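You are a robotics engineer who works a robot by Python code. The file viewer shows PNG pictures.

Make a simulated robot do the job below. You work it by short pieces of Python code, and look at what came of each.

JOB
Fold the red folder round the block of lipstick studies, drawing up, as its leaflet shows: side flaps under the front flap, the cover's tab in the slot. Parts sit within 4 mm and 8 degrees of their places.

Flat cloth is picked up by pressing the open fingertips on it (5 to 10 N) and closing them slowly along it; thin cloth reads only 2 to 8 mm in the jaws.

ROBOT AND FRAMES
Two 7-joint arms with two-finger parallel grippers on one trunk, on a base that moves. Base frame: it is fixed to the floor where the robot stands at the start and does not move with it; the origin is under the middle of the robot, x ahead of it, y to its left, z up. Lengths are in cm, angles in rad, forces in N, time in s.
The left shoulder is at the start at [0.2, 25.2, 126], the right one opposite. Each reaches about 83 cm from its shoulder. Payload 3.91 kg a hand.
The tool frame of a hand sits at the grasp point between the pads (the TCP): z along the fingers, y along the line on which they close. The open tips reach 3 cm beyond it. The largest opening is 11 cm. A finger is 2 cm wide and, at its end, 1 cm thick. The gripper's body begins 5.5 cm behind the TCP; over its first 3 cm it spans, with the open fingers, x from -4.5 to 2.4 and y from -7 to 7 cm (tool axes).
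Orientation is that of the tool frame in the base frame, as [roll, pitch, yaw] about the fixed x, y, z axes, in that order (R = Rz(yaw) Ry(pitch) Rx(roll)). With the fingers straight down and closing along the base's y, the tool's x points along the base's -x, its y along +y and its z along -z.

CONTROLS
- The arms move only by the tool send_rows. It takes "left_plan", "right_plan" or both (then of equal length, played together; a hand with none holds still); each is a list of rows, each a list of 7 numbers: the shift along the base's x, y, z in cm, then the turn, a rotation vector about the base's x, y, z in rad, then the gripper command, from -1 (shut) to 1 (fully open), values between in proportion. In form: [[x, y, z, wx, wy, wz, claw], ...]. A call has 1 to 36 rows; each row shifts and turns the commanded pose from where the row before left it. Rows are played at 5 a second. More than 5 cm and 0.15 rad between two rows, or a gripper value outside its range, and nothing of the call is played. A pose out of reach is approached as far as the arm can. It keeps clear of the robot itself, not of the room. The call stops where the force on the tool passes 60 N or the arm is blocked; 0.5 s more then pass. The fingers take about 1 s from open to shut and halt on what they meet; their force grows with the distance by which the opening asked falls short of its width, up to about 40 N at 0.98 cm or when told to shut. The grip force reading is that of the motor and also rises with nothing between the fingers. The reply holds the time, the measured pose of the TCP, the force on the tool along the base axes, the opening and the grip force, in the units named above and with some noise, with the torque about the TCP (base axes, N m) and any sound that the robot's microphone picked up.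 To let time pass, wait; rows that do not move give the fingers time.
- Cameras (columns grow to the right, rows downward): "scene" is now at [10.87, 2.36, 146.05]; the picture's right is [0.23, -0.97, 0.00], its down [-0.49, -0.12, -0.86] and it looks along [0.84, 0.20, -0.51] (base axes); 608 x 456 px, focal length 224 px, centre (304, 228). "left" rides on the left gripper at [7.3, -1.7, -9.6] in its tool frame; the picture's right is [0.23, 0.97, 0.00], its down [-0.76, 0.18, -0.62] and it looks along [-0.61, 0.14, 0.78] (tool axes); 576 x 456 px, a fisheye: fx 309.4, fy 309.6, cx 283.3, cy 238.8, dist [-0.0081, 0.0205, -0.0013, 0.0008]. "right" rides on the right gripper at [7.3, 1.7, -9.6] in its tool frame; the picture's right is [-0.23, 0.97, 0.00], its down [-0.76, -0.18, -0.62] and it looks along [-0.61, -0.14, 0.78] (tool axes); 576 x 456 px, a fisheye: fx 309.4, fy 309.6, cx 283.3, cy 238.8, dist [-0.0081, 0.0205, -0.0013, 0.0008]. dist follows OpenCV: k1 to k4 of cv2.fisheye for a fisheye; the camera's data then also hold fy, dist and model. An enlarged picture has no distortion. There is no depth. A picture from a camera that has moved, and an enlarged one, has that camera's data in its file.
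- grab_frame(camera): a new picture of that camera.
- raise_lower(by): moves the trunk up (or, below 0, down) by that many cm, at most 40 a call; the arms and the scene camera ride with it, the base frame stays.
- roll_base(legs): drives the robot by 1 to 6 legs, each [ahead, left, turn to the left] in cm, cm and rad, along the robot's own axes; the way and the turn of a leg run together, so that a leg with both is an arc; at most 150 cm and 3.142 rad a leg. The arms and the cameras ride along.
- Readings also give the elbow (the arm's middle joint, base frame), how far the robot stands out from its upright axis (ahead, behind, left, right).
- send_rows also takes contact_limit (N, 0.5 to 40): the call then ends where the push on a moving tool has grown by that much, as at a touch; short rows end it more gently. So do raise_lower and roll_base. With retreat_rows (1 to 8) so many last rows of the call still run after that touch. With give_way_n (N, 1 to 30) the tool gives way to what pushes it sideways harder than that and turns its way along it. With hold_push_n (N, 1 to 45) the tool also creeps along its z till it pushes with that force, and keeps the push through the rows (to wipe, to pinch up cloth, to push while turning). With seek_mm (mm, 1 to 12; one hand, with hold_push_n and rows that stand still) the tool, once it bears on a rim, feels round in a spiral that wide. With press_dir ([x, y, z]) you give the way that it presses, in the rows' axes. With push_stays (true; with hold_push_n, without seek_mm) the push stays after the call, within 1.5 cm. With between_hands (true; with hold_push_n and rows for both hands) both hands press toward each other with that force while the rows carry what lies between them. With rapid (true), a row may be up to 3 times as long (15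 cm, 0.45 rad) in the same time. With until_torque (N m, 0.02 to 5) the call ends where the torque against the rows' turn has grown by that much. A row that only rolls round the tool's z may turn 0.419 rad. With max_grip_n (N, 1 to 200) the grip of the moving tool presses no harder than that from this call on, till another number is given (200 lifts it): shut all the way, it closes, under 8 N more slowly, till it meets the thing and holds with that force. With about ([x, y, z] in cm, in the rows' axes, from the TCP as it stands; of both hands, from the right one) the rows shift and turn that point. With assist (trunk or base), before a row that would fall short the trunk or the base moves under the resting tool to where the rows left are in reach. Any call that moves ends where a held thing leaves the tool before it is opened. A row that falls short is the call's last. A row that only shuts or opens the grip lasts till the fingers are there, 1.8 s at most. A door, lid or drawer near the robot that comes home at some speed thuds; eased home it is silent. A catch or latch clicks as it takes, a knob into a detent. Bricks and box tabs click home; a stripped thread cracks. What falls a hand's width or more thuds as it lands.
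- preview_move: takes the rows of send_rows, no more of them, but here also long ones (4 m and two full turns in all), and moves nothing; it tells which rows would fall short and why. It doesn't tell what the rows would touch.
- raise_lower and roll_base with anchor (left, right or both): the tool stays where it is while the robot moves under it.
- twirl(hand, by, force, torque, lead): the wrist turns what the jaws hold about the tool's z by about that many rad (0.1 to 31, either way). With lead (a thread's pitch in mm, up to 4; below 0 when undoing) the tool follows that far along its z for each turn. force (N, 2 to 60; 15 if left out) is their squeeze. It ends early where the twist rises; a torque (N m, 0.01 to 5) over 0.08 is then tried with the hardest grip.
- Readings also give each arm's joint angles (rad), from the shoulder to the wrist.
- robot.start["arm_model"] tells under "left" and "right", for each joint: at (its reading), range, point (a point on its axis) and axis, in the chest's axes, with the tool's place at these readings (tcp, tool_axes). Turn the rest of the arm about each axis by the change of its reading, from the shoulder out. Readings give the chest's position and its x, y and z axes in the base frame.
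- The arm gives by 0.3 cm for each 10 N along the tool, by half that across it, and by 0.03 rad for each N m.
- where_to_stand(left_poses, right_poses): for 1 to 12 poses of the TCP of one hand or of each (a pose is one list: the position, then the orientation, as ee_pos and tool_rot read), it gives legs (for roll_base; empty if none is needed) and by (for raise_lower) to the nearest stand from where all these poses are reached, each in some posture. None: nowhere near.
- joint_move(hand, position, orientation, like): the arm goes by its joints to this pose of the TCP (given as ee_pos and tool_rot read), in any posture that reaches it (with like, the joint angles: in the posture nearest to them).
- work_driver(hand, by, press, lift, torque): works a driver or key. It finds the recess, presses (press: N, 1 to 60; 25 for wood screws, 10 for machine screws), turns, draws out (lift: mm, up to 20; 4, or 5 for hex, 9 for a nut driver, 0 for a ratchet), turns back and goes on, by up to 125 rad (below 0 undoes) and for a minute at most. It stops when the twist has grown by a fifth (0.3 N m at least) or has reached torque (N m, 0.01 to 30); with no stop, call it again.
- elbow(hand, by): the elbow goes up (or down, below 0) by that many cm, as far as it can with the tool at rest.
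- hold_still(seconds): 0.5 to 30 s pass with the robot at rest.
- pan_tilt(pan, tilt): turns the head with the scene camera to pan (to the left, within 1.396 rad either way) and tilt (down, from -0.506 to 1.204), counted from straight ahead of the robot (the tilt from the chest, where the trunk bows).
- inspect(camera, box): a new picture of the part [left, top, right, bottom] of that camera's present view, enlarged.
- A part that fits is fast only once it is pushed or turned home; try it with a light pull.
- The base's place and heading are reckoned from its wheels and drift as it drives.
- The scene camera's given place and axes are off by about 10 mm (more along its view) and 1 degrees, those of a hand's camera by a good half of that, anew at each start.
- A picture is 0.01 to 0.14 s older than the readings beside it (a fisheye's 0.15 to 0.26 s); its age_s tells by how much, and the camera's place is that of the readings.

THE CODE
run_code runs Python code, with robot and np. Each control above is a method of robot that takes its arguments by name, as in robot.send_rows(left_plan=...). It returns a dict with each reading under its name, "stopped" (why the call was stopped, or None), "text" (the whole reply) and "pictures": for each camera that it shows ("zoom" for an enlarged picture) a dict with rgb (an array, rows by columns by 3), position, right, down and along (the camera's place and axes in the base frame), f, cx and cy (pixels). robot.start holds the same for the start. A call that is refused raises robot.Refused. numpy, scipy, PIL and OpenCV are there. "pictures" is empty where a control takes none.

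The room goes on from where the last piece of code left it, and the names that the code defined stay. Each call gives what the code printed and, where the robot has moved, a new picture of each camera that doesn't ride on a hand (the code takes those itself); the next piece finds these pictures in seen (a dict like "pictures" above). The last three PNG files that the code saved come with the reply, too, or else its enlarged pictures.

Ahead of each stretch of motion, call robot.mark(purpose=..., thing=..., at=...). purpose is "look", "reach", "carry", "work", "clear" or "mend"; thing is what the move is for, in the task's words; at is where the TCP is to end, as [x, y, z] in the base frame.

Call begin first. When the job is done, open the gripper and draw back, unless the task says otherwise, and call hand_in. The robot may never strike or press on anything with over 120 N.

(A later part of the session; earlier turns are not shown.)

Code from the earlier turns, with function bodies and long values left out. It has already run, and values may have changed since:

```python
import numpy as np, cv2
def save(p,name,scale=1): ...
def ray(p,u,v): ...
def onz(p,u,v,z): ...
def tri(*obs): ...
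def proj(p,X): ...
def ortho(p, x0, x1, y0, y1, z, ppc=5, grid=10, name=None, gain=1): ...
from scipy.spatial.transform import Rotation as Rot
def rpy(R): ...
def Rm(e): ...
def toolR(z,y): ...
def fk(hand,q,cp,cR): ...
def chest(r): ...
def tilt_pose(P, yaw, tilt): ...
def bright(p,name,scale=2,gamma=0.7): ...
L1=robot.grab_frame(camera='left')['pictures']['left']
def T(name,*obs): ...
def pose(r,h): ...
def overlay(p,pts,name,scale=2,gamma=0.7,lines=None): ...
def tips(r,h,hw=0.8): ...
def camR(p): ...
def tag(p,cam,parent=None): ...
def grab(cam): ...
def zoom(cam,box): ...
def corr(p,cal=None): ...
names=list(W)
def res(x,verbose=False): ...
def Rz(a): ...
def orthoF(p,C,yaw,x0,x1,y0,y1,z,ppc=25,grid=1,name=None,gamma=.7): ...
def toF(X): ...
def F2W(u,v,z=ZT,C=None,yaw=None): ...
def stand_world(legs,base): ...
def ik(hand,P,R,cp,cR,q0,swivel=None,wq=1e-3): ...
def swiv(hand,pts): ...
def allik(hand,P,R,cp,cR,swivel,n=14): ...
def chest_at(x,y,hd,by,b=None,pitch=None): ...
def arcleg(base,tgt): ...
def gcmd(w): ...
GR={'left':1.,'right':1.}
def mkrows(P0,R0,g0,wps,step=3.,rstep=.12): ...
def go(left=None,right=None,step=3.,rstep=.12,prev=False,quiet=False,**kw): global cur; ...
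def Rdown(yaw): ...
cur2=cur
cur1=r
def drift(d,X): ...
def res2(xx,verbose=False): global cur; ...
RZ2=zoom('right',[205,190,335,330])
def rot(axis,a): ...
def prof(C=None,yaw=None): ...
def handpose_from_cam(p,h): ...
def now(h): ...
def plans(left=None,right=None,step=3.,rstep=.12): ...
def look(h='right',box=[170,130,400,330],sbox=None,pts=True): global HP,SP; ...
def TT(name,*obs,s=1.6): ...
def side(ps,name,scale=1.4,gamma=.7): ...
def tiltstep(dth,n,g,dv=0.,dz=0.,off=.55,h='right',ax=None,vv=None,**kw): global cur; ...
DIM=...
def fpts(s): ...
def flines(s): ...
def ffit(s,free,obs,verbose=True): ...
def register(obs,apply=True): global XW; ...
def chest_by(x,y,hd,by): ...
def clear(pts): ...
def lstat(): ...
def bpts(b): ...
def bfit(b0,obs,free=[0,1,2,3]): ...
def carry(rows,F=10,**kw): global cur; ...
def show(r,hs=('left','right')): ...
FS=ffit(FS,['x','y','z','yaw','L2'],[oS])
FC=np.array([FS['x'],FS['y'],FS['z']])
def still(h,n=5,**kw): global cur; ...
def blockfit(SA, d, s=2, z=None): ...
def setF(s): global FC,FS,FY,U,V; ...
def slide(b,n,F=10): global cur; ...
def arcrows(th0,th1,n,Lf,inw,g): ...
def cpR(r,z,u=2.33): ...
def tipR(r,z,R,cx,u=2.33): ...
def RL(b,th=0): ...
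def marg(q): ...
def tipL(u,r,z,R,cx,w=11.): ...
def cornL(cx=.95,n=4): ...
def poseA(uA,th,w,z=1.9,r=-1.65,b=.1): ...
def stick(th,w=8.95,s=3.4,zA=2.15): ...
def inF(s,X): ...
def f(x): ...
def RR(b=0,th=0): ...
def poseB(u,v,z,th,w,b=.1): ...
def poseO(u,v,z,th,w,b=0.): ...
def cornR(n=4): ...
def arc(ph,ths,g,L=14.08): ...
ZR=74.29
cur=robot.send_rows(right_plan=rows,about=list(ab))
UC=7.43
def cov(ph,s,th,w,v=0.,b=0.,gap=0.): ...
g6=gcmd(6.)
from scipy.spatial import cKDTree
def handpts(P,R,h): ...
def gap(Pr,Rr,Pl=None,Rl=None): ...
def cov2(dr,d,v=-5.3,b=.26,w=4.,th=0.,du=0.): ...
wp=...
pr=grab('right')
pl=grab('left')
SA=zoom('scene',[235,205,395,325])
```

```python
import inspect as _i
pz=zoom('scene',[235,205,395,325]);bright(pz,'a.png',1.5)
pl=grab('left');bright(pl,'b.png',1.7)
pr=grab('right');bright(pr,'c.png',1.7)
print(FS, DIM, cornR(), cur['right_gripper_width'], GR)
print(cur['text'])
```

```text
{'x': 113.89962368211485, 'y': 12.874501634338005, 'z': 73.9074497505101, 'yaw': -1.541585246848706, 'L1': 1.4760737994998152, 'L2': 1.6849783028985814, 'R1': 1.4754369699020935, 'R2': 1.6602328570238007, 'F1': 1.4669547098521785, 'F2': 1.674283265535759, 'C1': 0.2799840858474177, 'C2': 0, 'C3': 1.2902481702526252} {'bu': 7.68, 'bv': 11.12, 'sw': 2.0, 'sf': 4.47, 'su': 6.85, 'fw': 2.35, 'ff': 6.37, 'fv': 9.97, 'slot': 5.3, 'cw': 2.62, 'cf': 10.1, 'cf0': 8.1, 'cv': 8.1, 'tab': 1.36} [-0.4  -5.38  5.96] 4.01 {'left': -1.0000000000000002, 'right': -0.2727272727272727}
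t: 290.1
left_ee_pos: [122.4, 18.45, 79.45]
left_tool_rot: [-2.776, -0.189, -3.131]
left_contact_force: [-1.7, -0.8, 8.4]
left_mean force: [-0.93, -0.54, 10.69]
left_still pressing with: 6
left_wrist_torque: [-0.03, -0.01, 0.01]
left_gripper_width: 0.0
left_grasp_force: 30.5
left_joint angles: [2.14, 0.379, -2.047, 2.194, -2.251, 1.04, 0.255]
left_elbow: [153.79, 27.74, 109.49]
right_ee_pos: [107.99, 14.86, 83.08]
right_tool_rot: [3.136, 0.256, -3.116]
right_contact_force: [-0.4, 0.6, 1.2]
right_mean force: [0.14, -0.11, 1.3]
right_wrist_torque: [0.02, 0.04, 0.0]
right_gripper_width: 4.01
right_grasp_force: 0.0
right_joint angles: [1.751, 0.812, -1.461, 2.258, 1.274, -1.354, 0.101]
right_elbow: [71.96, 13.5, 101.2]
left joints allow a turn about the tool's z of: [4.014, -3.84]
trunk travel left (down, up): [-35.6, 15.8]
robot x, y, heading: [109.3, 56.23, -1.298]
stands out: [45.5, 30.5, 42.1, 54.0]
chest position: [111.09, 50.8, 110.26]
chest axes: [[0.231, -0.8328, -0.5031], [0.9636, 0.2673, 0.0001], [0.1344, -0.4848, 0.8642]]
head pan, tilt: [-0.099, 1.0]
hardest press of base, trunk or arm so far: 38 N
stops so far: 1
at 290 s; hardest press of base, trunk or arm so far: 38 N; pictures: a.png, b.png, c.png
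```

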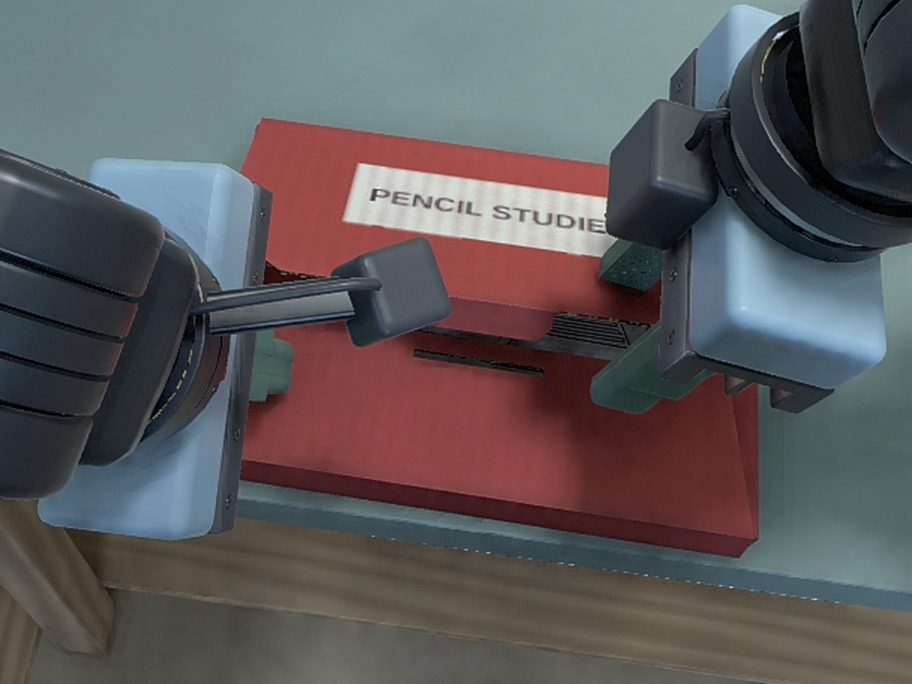

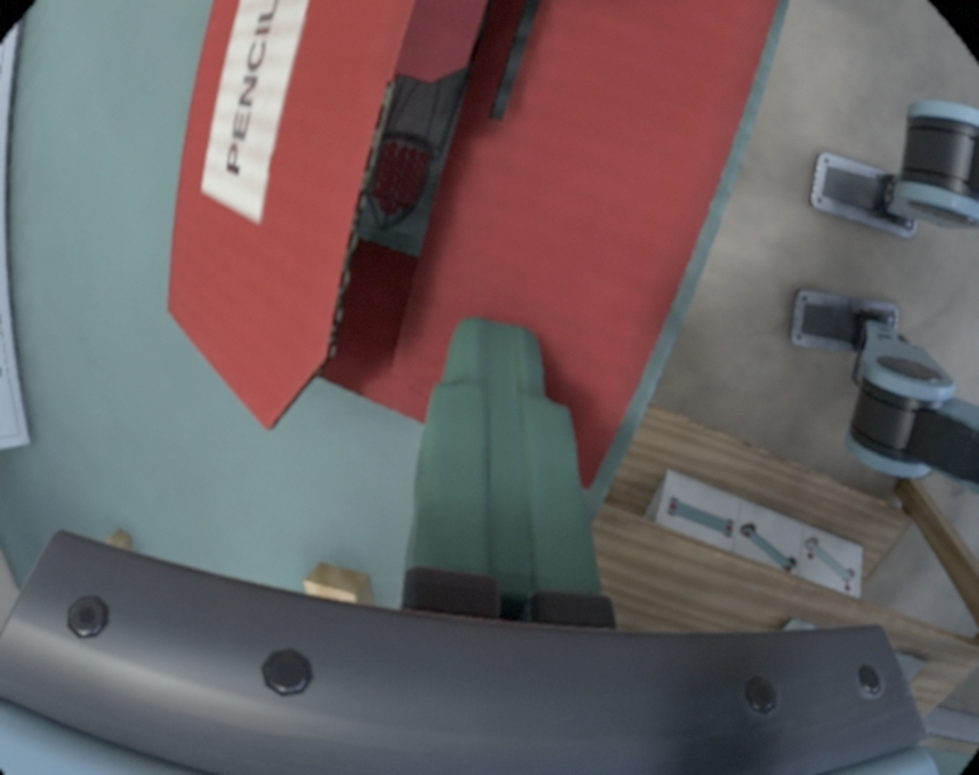

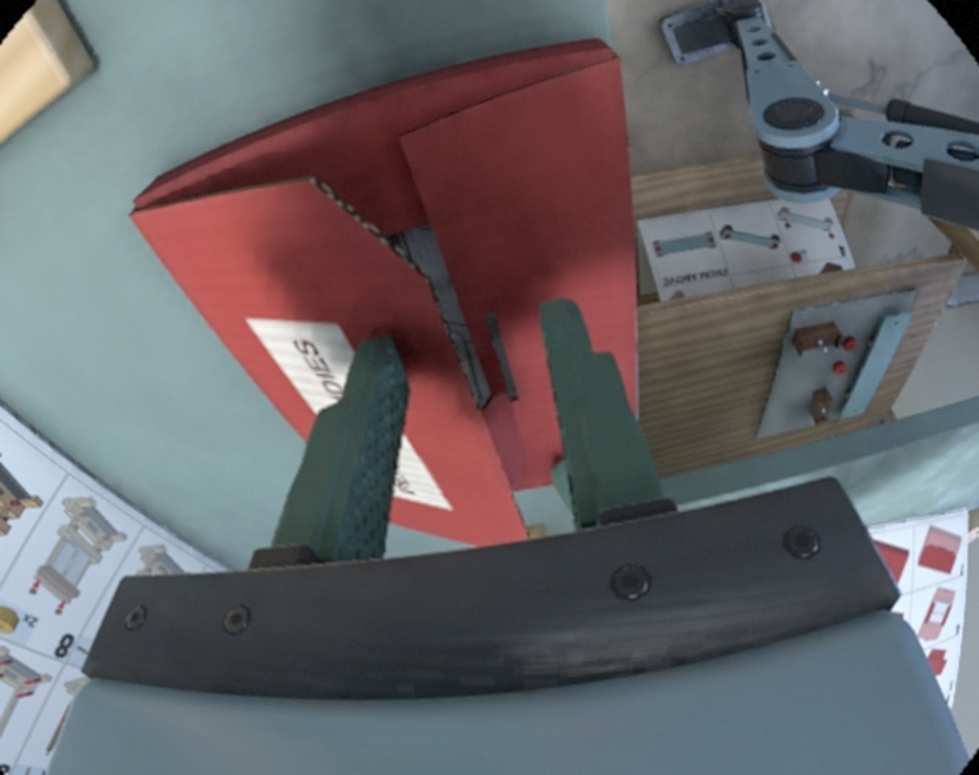

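```python
P1,R1=cov2(166,8.5,du=.35);P2,R2=cov2(172,8.5,du=.65)
print(P1,P2,gap(P2,R2))
robot.mark(purpose='work',thing="cover's tab",at=[float(x) for x in P2])
go(right=[(P1,R1,GR['right'],2),(P2,R2,GR['right'],2)],contact_limit=6)
print(cornR())
pz=zoom('scene',[265,235,365,310]);bright(pz,'a.png',1.5)
pl=zoom('left',[160,0,400,190]);bright(pl,'b.png',1.5)
pr=zoom('right',[200,130,400,290]);bright(pr,'c.png',1.5)
```

```text
[107.76  15.1   82.17] [107.76  14.97  81.3 ] 3.982516451515778
Traceback (most recent call last):
  File "code28", line 6, in plans
    if w is not None: pl[h+'_plan']=mkrows(*now(h),GR[h],w,step,rstep)
                                            ~~~^^^
  File "code28", line 2, in now
    def now(h): return handpose_from_cam(robot.grab_frame(camera=h)['pictures'][h],h)
                       ~~~~~~~~~~~~~~~~~^^^^^^^^^^^^^^^^^^^^^^^^^^^^^^^^^^^^^^^^^^^^^
  File "code27", line 5, in handpose_from_cam
    P0,R0_=pose(c0,h);Rrel=R0_.T@camR(p0);trel=R0_.T@(p0['position']-P0)
                                 ~~~~^^^^
  File "code14", line 2, in camR
    def camR(p): return np.stack([p['right'],p['down'],p['along']],1).astype(float)
                                  ~^^^^^^^^^
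IndexError: only integers, slices (`:`), ellipsis (`...`), numpy.newaxis (`None`) and integer or boolean arrays are valid indices
at 290 s; hardest press of base, trunk or arm so far: 38 N; pictures: none, as the robot has not moved
```

```python
import types
for n,f in list(globals().items()):
    if isinstance(f,types.FunctionType) and f.__globals__ is globals():
        def names(c):
            s=set(c.co_names)
            for k in c.co_consts:
                if isinstance(k,types.CodeType): s|=names(k)
            return s
        u=names(f.__code__)&{'R1','R2','P1','P2','pz','pl','pr','f','n','re'}
        if u: print(n,u)
print(cur2.keys());print(cur2.get('pictures',{}).keys())
g=robot.grab_frame(camera='right');print(g.keys())
for n,v in list(globals().items()):
    if isinstance(v,dict) and 'rgb' in v and 'position' in v:
        d=np.linalg.norm(np.array(v['position'])-np.array(cur2['right_ee_pos']))
        if abs(d-12.18)<.4: print(n,d,v.get('cam'),v['rgb'].shape)
```

```text
T {'R1'}
res2 {'R2'}
handpose_from_cam {'R2'}
dict_keys(['stopped', 'text', 't', 'left_ee_pos', 'left_tool_rot', 'left_contact_force', 'left_wrist_torque', 'left_gripper_width', 'left_grasp_force', 'left_joint angles', 'left_elbow', 'right_ee_pos', 'right_tool_rot', 'right_contact_force', 'right_wrist_torque', 'right_gripper_width', 'right_grasp_force', 'right_joint angles', 'right_elbow', 'trunk travel left (down, up)', 'robot x, y, heading', 'stands out', 'chest position', 'chest axes', 'head pan, tilt', 'pictures'])
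dict_keys([])
dict_keys(['stopped', 'text', 'taken', 'pictures'])
RZ2 11.954166637620554 right (576, 576, 3)
at 290 s; hardest press of base, trunk or arm so far: 38 N; pictures: none, as the robot has not moved
```

```python
R2={'position':RZ2['position'],'right':RZ2['PR'][:,0],'down':RZ2['PR'][:,1],'along':RZ2['PR'][:,2]}
print(cornR(10))
Pn,Rn=now('right');print(np.mean([now('right')[0] for i in range(10)],0),cur['right_ee_pos'],Rot.from_matrix(Rn).as_euler('xyz'),cur['right_tool_rot'])
P0_,R0_=pose(cur2,'right');print(R0_.T@(np.array(R2['position'])-P0_),(R0_.T@camR(R2)).T)
P0_,R0_=pose(cur1,'left');print(R0_.T@(np.array(L1['position'])-P0_))
```

```text
[-0.4  -5.38  5.96]
[107.7   15.09  83.16] [107.99, 14.86, 83.08] [ 3.14  0.26 -3.12] [3.136, 0.256, -3.116]
[ 7.15  1.6  -9.45] [[-0.23  0.97 -0.  ]
 [-0.76 -0.18 -0.62]
 [-0.61 -0.14  0.78]]
[ 7.31 -1.84 -9.51]
at 290 s; hardest press of base, trunk or arm so far: 38 N; pictures: none, as the robot has not moved
```

```python
Pa,Ra=cov2(166,8.5,du=.35);Pb,Rb=cov2(172,8.5,du=.65)
robot.mark(purpose='work',thing="cover's tab",at=[float(x) for x in Pb])
go(right=[(Pa,Ra,GR['right'],2),(Pb,Rb,GR['right'],2)],contact_limit=6)
print(cornR())
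qz=zoom('scene',[265,235,365,310]);bright(qz,'a.png',1.5)
ql=zoom('left',[160,0,400,190]);bright(ql,'b.png',1.5)
qr=zoom('right',[200,130,400,290]);bright(qr,'c.png',1.5)
```

```text
t 291.4 stopped None base [109.3, 56.23, -1.298] chest [111.09, 50.79, 110.26] 0.527
  right [107.99  14.87  81.1 ] [-3.137, 0.257, -3.11] F [-0.6, 1.5, 1.3] T [0.01, 0.01, 0.0] w 3.96 g 0.1 elb [72.56, 13.75, 99.96] q [ 1.71  0.81 -1.48  2.24  1.22 -1.33  0.09]
[-0.19 -5.22  4.12]
at 291 s; hardest press of base, trunk or arm so far: 38 N; pictures: scene, a.png, b.png, c.png
```

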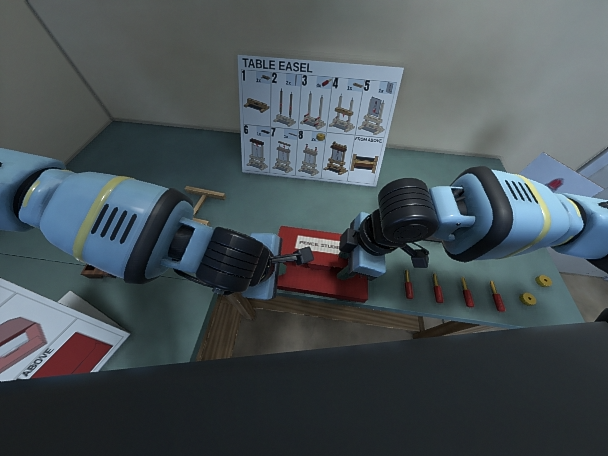

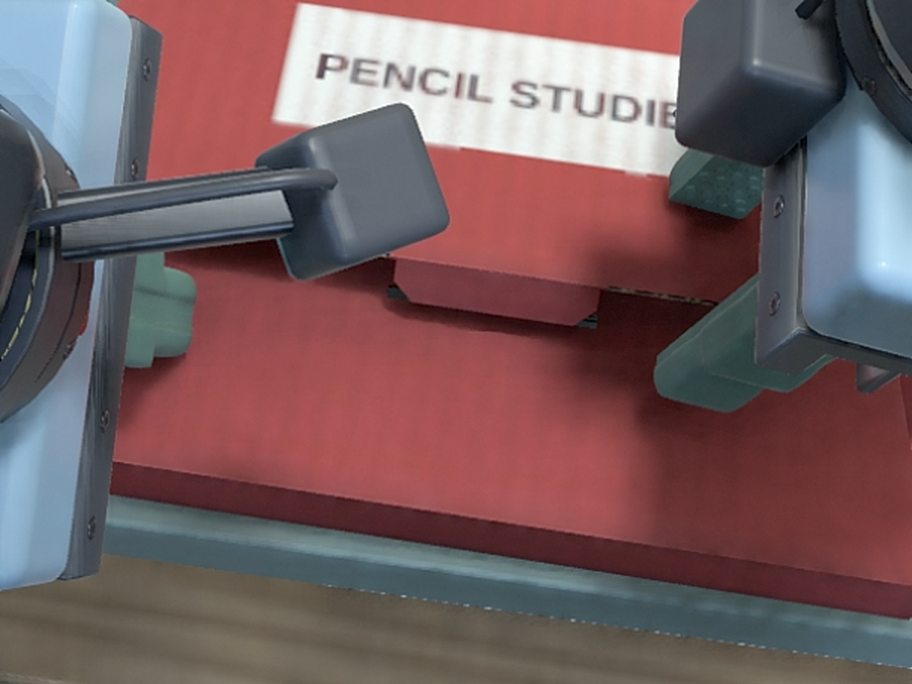

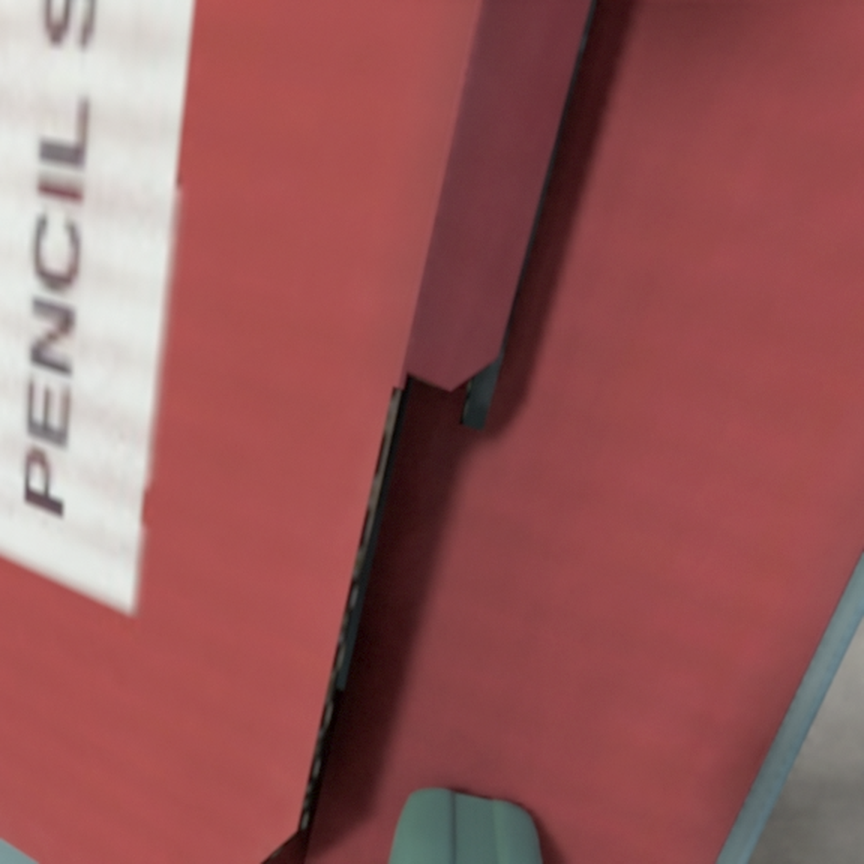

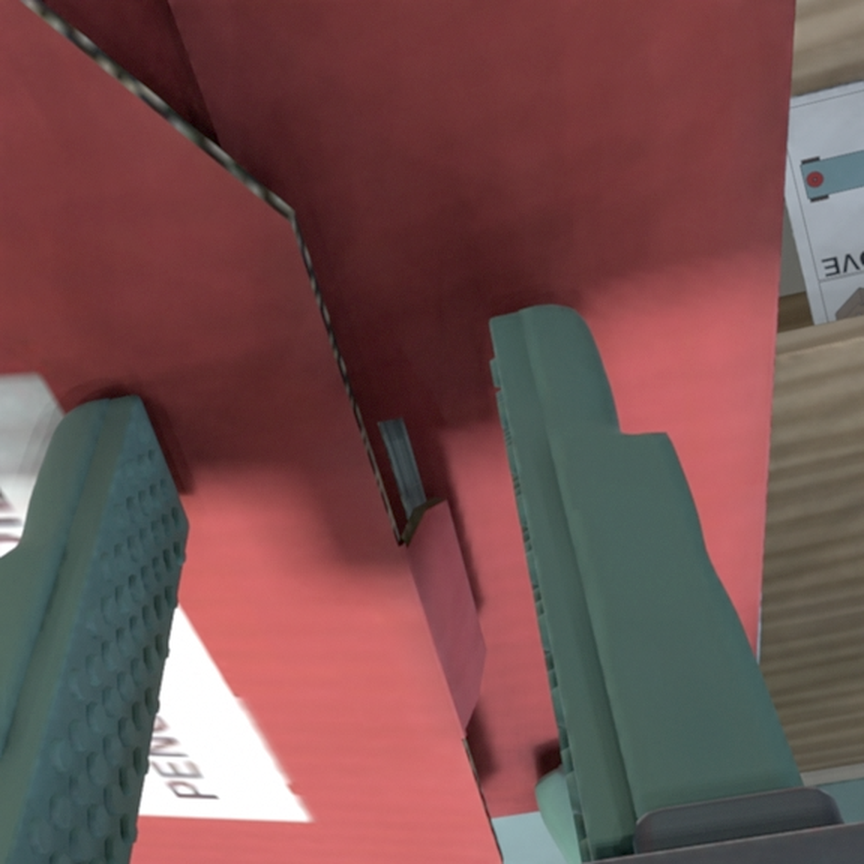

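```python
def TT(name,*obs):
    r=tri(*[(corr(p),u/1.5,v/1.5) for p,u,v in obs]);X=r[0];f_=toF(X);print(name,np.round([f_[0],f_[1],X[2]-FC[2]],2),r[1:])
TT('slotR front',(qr,403,418),(qz,596,328))
TT('slotL front',(ql,486,430),(qz,389,298))
TT('tipR',(qr,443,499),(qz,575,325))
TT('tipL',(ql,502,356),(qr,486,655),(qz,413,303))
TT('tipL',(ql,502,356),(qr,486,655))
TT('rootL',(ql,407,373),(qr,466,738),(qz,394,257))
TT('rootR',(qr,403,543),(qz,600,288))
```

```text
slotR front [-2.71 -2.73  2.2 ] ([0.07, 0.07],)
slotL front [-2.75  2.58  2.36] ([0.06, 0.06],)
tipR [-3.12 -2.11  3.28] ([0.02, 0.02],)
tipL [-3.13  1.92  3.38] ([0.07, 0.02, 0.06],)
tipL [-3.11  1.92  3.39] ([0.05, 0.05],)
rootL [-2.53  2.49  4.57] ([0.12, 0.07, 0.05],)
rootR [-2.53 -2.56  4.29] ([0.04, 0.04],)
at 291 s; hardest press of base, trunk or arm so far: 38 N; pictures: none, as the robot has not moved
```

```python
def OZ(name,p,u,v,z):
    X=onz(corr(p),u/1.5,v/1.5,FC[2]+z);f_=toF(X);print(name,np.round([f_[0],f_[1],z],2))
OZ('edge a',qr,294,213,4.35);OZ('edge b',qr,345,385,4.35);OZ('edge c',qr,398,540,4.35)
OZ('outer pad low',qr,137,397,4.0);OZ('outer pad high',qr,187,528,4.5)
OZ('inner pad low',qr,490,318,4.0)
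Pn,Rn=now('right');w_=3.96
for nm,t_ in (('outer',[.95,-w_/2,3]),('outer',[-.95,-w_/2,3]),('inner',[.95,w_/2,3]),('inner',[-.95,w_/2,3])):
    X=Pn+Rn@t_;print(nm,np.round(toF(X),2),X[2]-ZR,proj(corr(qr),X)*1.5)
for th_ in (-.1,):
    print(gap(*poseO(.15,-5.25,3.65,th_,2.3,.26)))
```

```text
edge a [-2.57 -8.12  4.35]
edge b [-2.51 -5.71  4.35]
edge c [-2.53 -2.75  4.35]
outer pad low [-0.05 -5.86  4.  ]
outer pad high [-0.02 -3.96  4.5 ]
inner pad low [-4.25 -5.93  4.  ]
outer [-0.19 -6.13  4.25] 3.870809410676472 [137.91 393.95]
outer [-0.19 -4.3   4.74] 4.360582853457501 [189.88 524.58]
inner [-4.15 -6.13  4.23] 3.8488875677966803 [480.28 320.71]
inner [-4.15 -4.29  4.72] 4.3386610105777095 [507.64 462.14]
4.2428661369615535
at 291 s; hardest press of base, trunk or arm so far: 38 N; pictures: none, as the robot has not moved
```

```python
Pa,Ra=poseO(-.2,-5.25,4.0,-.1,2.3,.26);Pb,Rb=poseO(.28,-5.25,3.65,-.1,2.3,.26)
robot.mark(purpose='work',thing="cover's tab",at=[float(x) for x in Pb])
go(right=[(Pa,Ra,gcmd(2.3),4),(Pb,Rb,gcmd(2.3),3)],contact_limit=10)
print(cornR())
def look3():
    global qz,ql,qr
    qz=zoom('scene',[265,235,365,310]);bright(qz,'a.png',1.5)
    ql=zoom('left',[160,0,400,190]);bright(ql,'b.png',1.5)
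    qr=zoom('right',[200,130,400,290]);bright(qr,'c.png',1.5)
look3()
```

```text
t 293.3 stopped None base [109.3, 56.23, -1.298] chest [111.09, 50.8, 110.26] 0.527
  right [107.87  13.82  80.83] [-3.042, 0.258, -3.081] F [-1.1, 2.0, 1.9] T [0.03, -0.01, -0.06] w 2.26 g 1.4 elb [71.85, 13.98, 100.38] q [ 1.71  0.81 -1.5   2.26  1.1  -1.33  0.1 ]
[ 0.08 -5.39  3.73]
at 293 s; hardest press of base, trunk or arm so far: 38 N; pictures: scene, a.png, b.png, c.png
```

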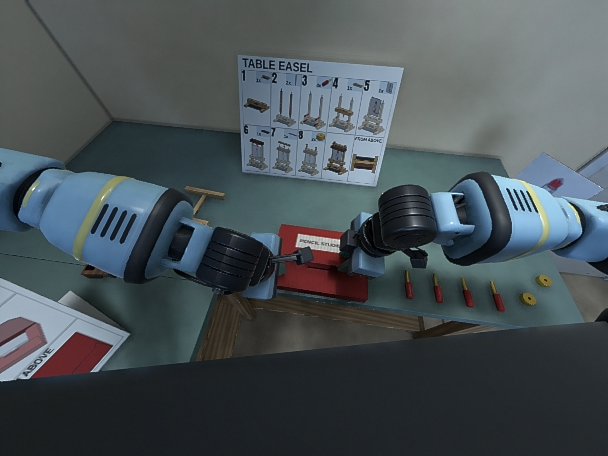

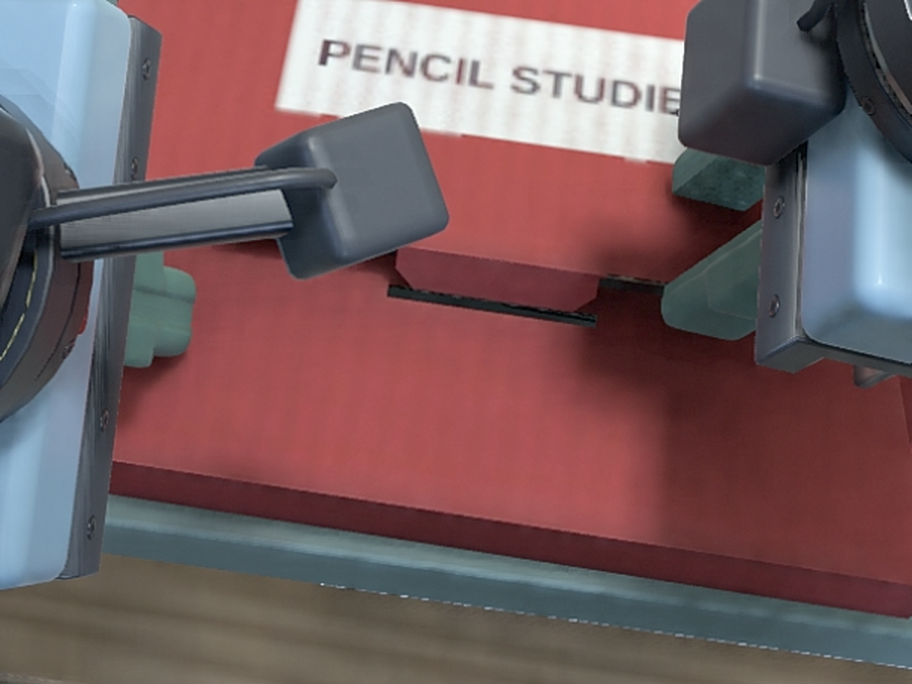

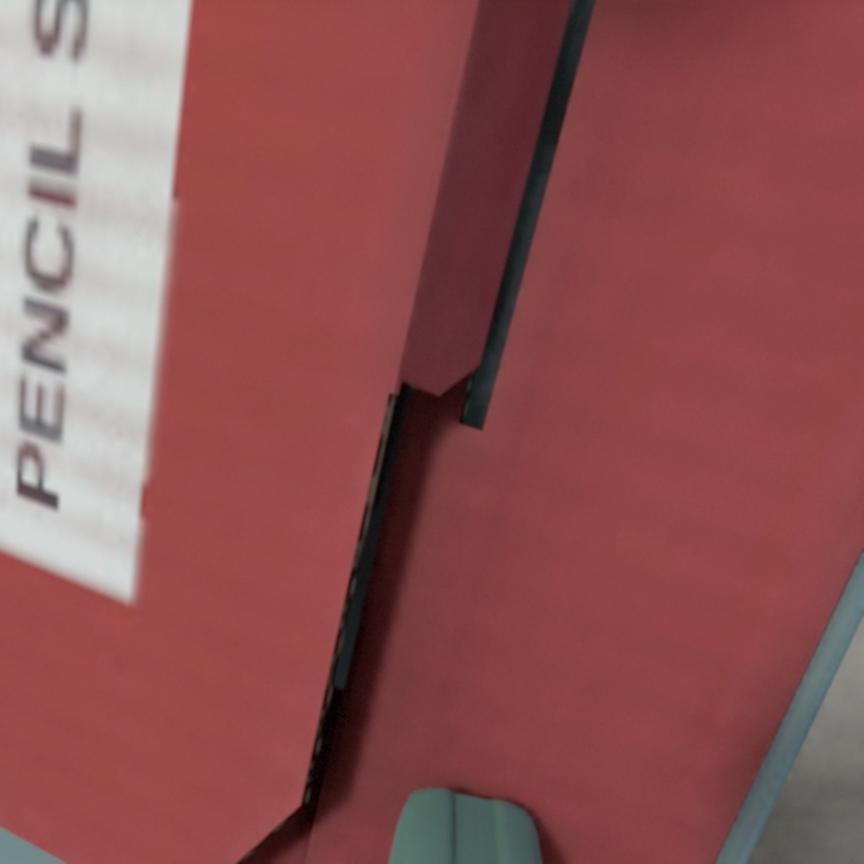

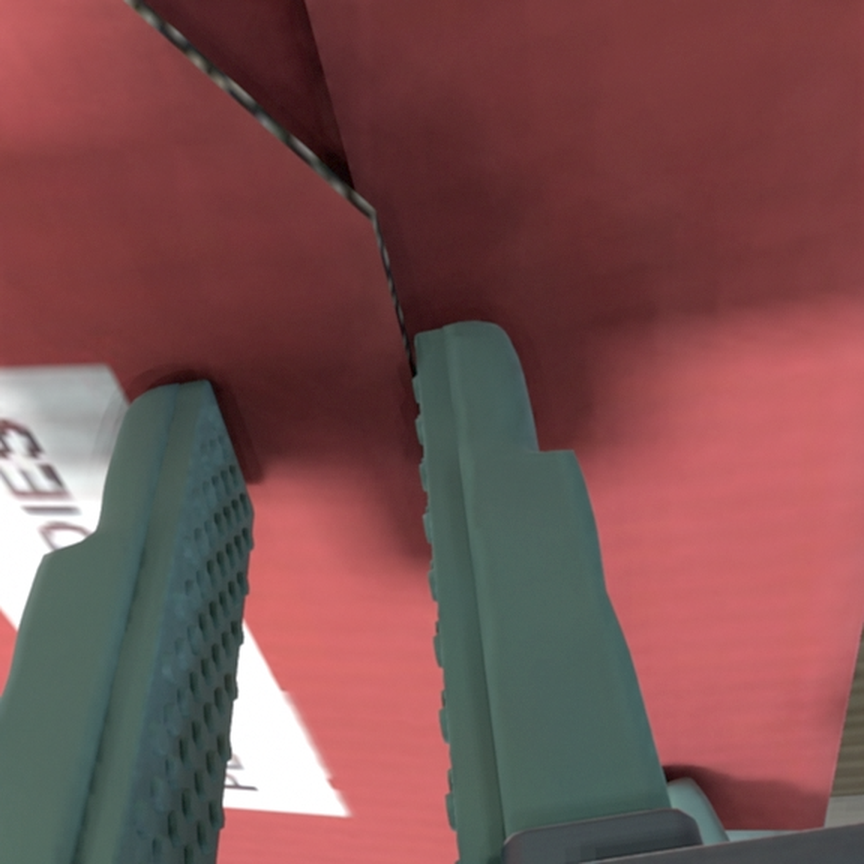

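```python
TT('slotL front',(ql,484,430),(qz,389,297))
TT('slotL back',(ql,461,424),(qz,390,284))
TT('tipL',(ql,481,368),(qz,413,288))
TT('chamL',(ql,439,396),(qz,398,270))
TT('rootL',(ql,403,383),(qz,397,249))
for z_ in (2.4,2.7,3.0):
    OZ('tipL left',ql,481,368,z_);OZ('tipL scene',qz,413,288,z_);OZ('tipR scene',qz,576,311,z_)
print(np.round(toF(corr(ql)['position']),2),np.round(toF(corr(qz)['position']),2))
```

```text
slotL front [-2.69  2.59  2.27] ([0.06, 0.06],)
slotL back [-2.37  2.61  2.35] ([0.06, 0.06],)
tipL [-2.6   2.    2.83] ([0.06, 0.06],)
chamL [-2.13  2.43  2.75] ([0.04, 0.04],)
rootL [-1.96  2.5   3.63] ([0.03, 0.03],)
tipL left [-2.51  1.99  2.4 ]
tipL scene [-2.36  1.97  2.4 ]
tipR scene [-2.34 -2.16  2.4 ]
tipL left [-2.61  2.02  2.7 ]
tipL scene [-2.5   1.97  2.7 ]
tipR scene [-2.47 -2.14  2.7 ]
tipL left [-2.71  2.06  3.  ]
tipL scene [-2.63  1.96  3.  ]
tipR scene [-2.6  -2.12  3.  ]
[-6.52  3.49 14.84] [-23.49   1.09  50.36]
at 293 s; hardest press of base, trunk or arm so far: 38 N; pictures: none, as the robot has not moved
```

```python
Pb,Rb=poseO(.05,-5.39,3.12,-.08,2.3,.26)
robot.mark(purpose='work',thing="cover's tab",at=[float(x) for x in Pb])
go(right=[(Pb,Rb,GR['right'],4)],contact_limit=5)
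print(cornR());look3()
```

```text
t 294.8 stopped stopped in row 4 (right hand): the force on the tool changed by as much as was asked; the commanded pose now lies on the row's line, as far along as the tool got base [109.3, 56.23, -1.298] chest [111.09, 50.79, 110.26] 0.527
  right [107.79  13.78  80.48] [-3.05, 0.257, -3.089] F [-0.1, 0.5, 1.5] T [0.02, 0.0, 0.01] w 2.26 g 1.3 elb [72.19, 13.91, 99.83] q [ 1.7   0.81 -1.5   2.24  1.11 -1.32  0.1 ]
[ 0.3  -5.32  3.37]
at 295 s; hardest press of base, trunk or arm so far: 38 N; pictures: scene, a.png, b.png, c.png
```

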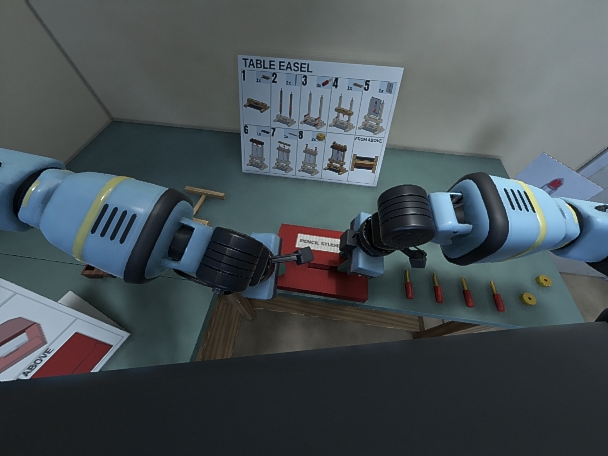

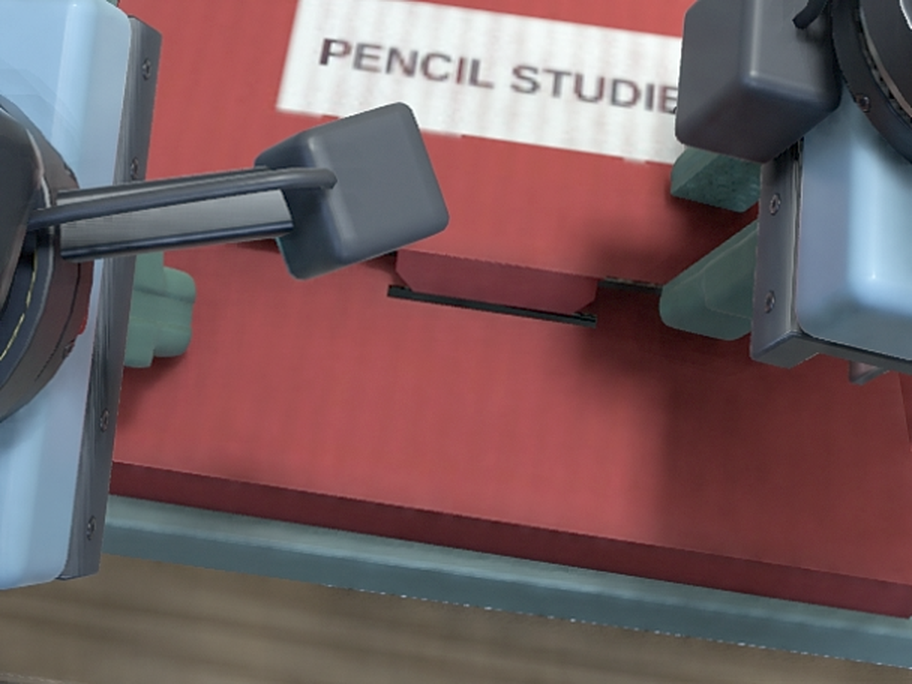

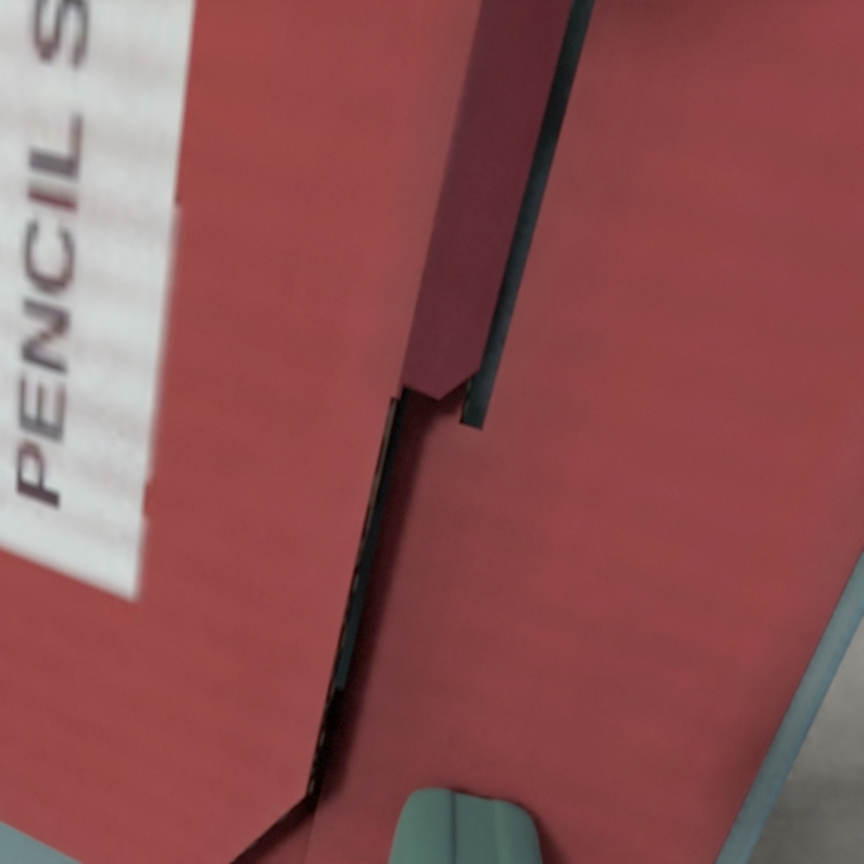

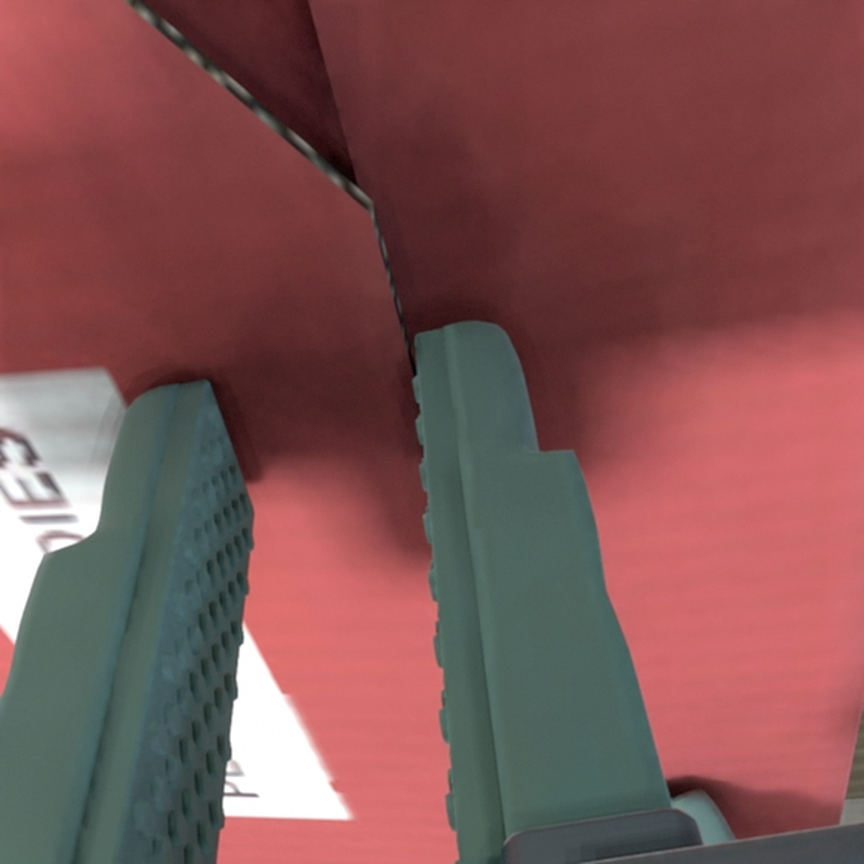

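```python
Pb,Rb=poseO(-.05,-5.32,3.05,-.05,2.3,.26)
robot.mark(purpose='work',thing="cover's tab",at=[float(x) for x in Pb])
Pa,Ra=poseO(.05,-5.32,3.3,-.075,2.3,.26)
go(right=[(Pa,Ra,GR['right'],2),(Pb,Rb,GR['right'],3)],contact_limit=9)
print(cornR());look3()
```

```text
t 296.0 stopped None base [109.3, 56.23, -1.298] chest [111.1, 50.79, 110.26] 0.527
  right [107.97  13.95  80.55] [-3.085, 0.261, -3.1] F [0.8, -0.3, 6.3] T [-0.11, 0.0, 0.0] w 2.27 g 1.6 elb [72.35, 14.14, 100.0] q [ 1.7   0.81 -1.49  2.23  1.15 -1.32  0.09]
[ 0.03 -5.4   3.46]
at 296 s; hardest press of base, trunk or arm so far: 38 N; pictures: scene, a.png, b.png, c.png
```

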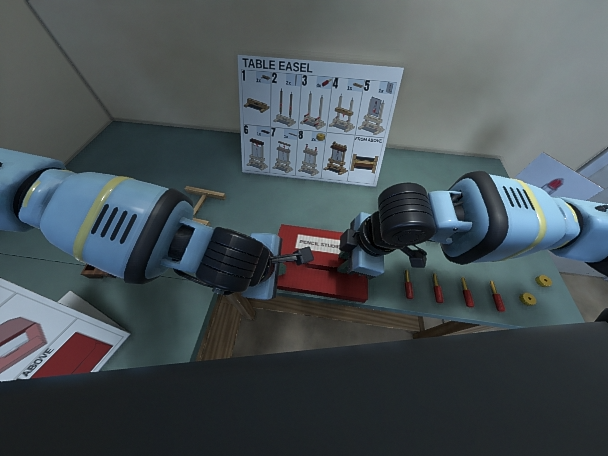

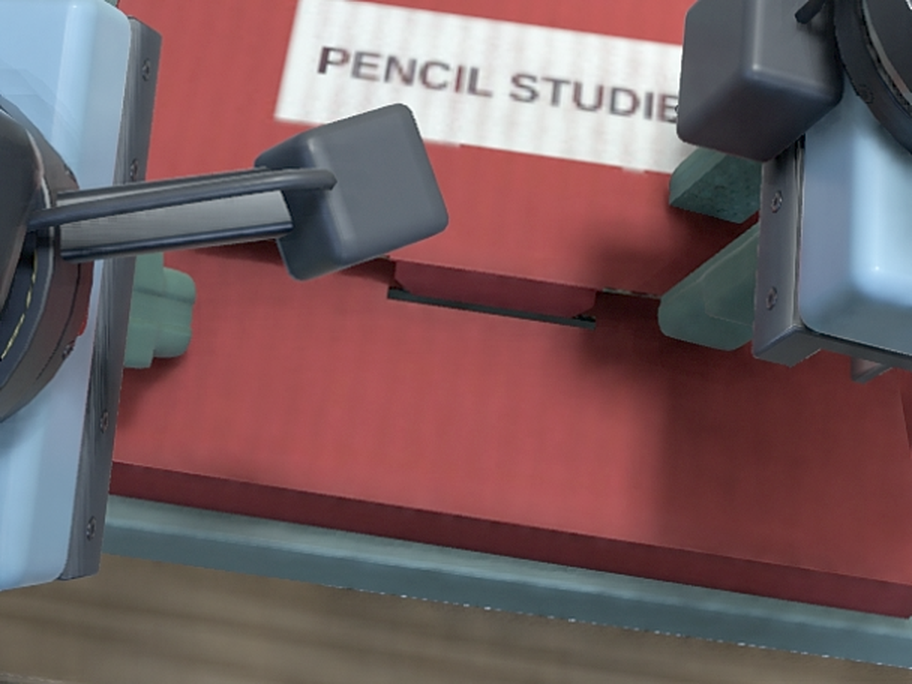

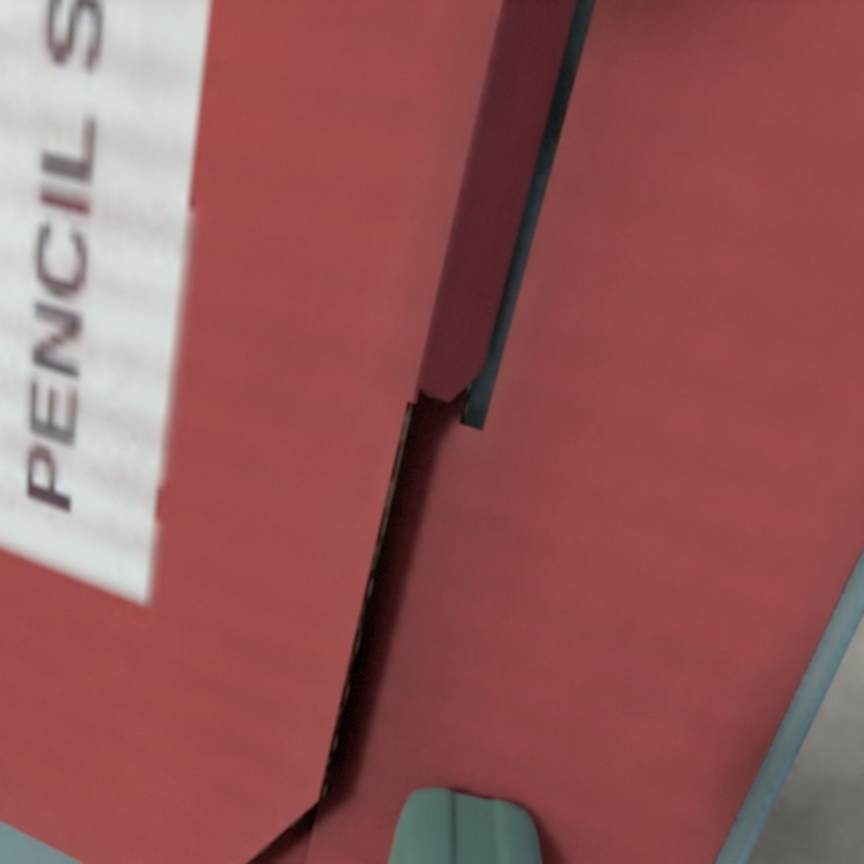

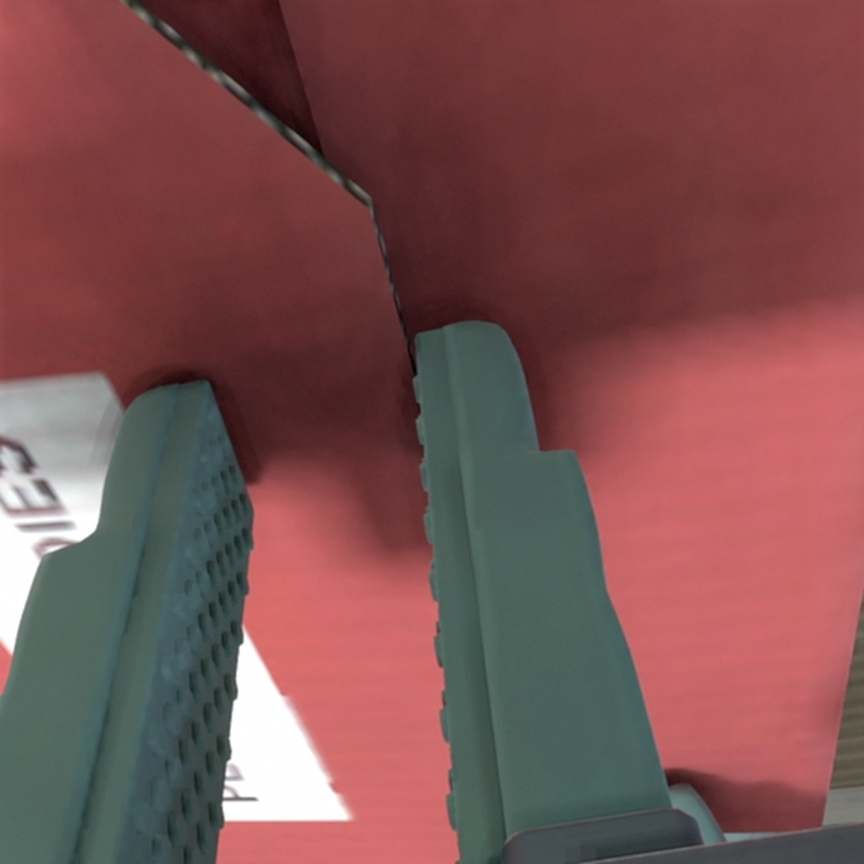

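```python
ql2=zoom('left',[255,65,325,135]);bright(ql2,'b.png',1.5,.55)
qz2=zoom('scene',[300,256,340,281]);bright(qz2,'a.png',1.5,.55)
print(cur['text'])
```

```text
t: 296.0
left_ee_pos: [122.41, 18.49, 79.53]
left_tool_rot: [-2.776, -0.189, -3.129]
left_contact_force: [-2.0, -0.4, 5.2]
left_still pressing with: 6
left_wrist_torque: [-0.01, 0.07, -0.02]
left_gripper_width: 0.0
left_grasp_force: 31.1
left_joint angles: [2.142, 0.38, -2.046, 2.194, -2.25, 1.04, 0.255]
left_elbow: [153.96, 27.85, 109.49]
right_ee_pos: [107.97, 13.95, 80.55]
right_tool_rot: [-3.085, 0.261, -3.1]
right_contact_force: [0.8, -0.3, 6.3]
right_wrist_torque: [-0.11, 0.0, 0.0]
right_gripper_width: 2.27
right_grasp_force: 1.6
right_joint angles: [1.696, 0.81, -1.491, 2.234, 1.145, -1.316, 0.087]
right_elbow: [72.35, 14.14, 100.0]
right joints allow a turn about the tool's z of: [3.316, -3.491]
trunk travel left (down, up): [-35.8, 15.7]
robot x, y, heading: [109.3, 56.23, -1.298]
stands out: [45.5, 30.5, 42.1, 53.8]
chest position: [111.1, 50.79, 110.26]
chest axes: [[0.231, -0.8328, -0.5031], [0.9636, 0.2673, 0.0], [0.1345, -0.4848, 0.8642]]
head pan, tilt: [-0.099, 1.0]
hardest press of base, trunk or arm so far: 38 N
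stops so far: 1
at 296 s; hardest press of base, trunk or arm so far: 38 N; pictures: b.png, a.png
```

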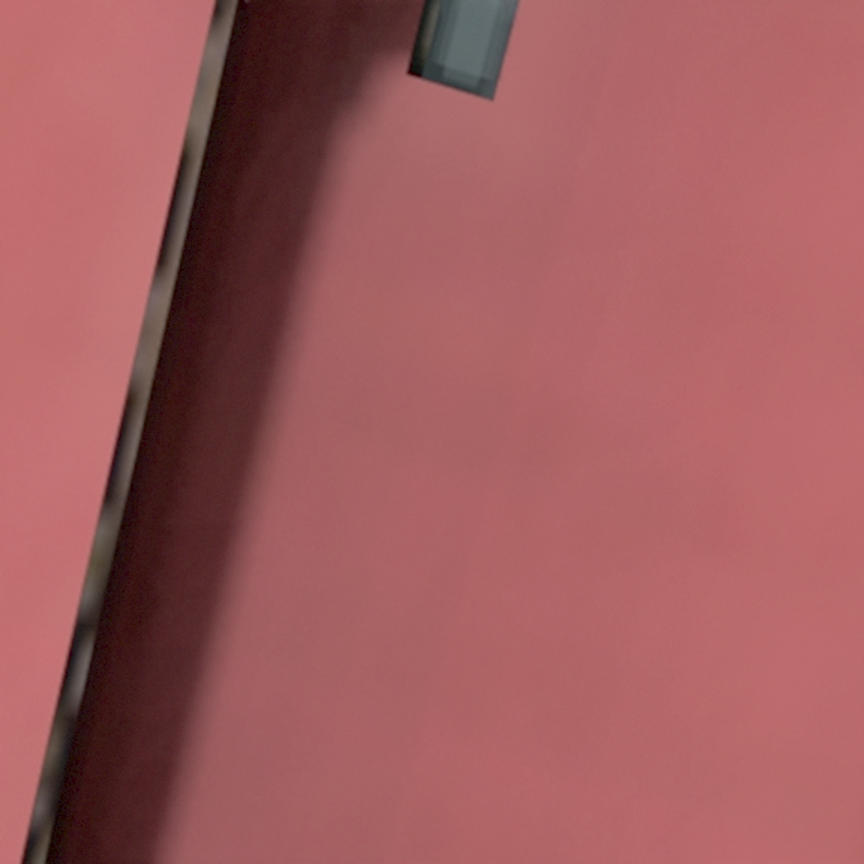

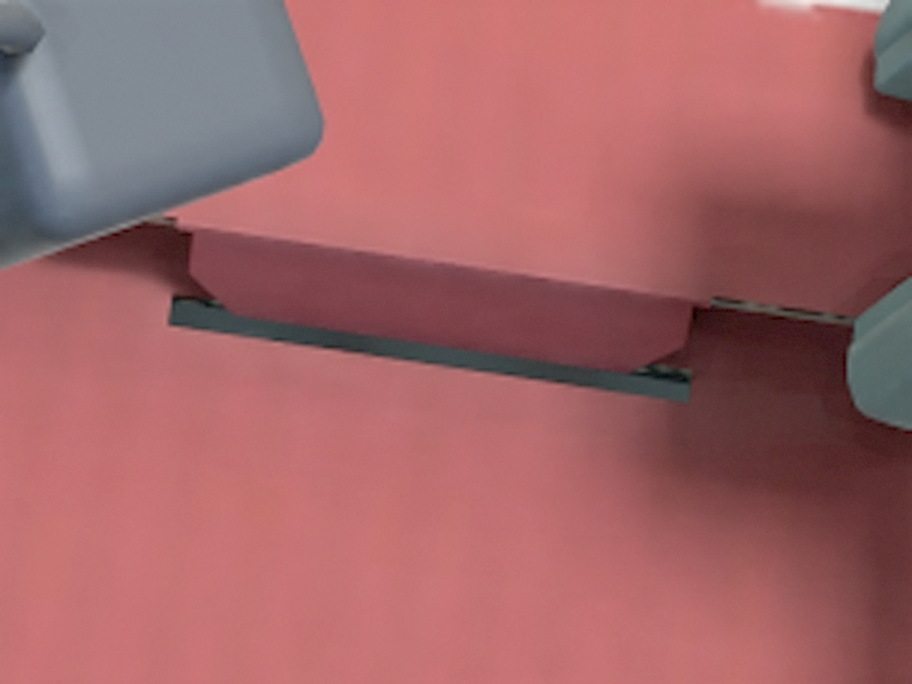

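```python
robot.mark(purpose='work',thing="cover's tab",at=[107.95,13.95,80.65])
cur=robot.send_rows(right_plan=[[0,0,.22,0,0,0,GR['right']]]*2);show(cur,['right'])
print(cornR())
def look2():
    global ql2,qz2
    ql2=zoom('left',[265,10,345,90]);bright(ql2,'b.png',1.5,.55)
    qz2=zoom('scene',[300,256,340,281]);bright(qz2,'a.png',1.5,.55)
look2()
```

```text
t 297.1 stopped None base [109.3, 56.23, -1.298] chest [111.09, 50.78, 110.26] 0.527
  right [107.77  13.91  80.6 ] [-3.089, 0.259, -3.1] F [0.5, -0.7, -0.3] T [-0.05, 0.02, 0.03] w 2.26 g 0.0 elb [71.9, 14.09, 99.42] q [ 1.7   0.81 -1.49  2.24  1.16 -1.32  0.09]
[-0.21 -5.33  3.63]
at 297 s; hardest press of base, trunk or arm so far: 38 N; pictures: scene, b.png, a.png
```

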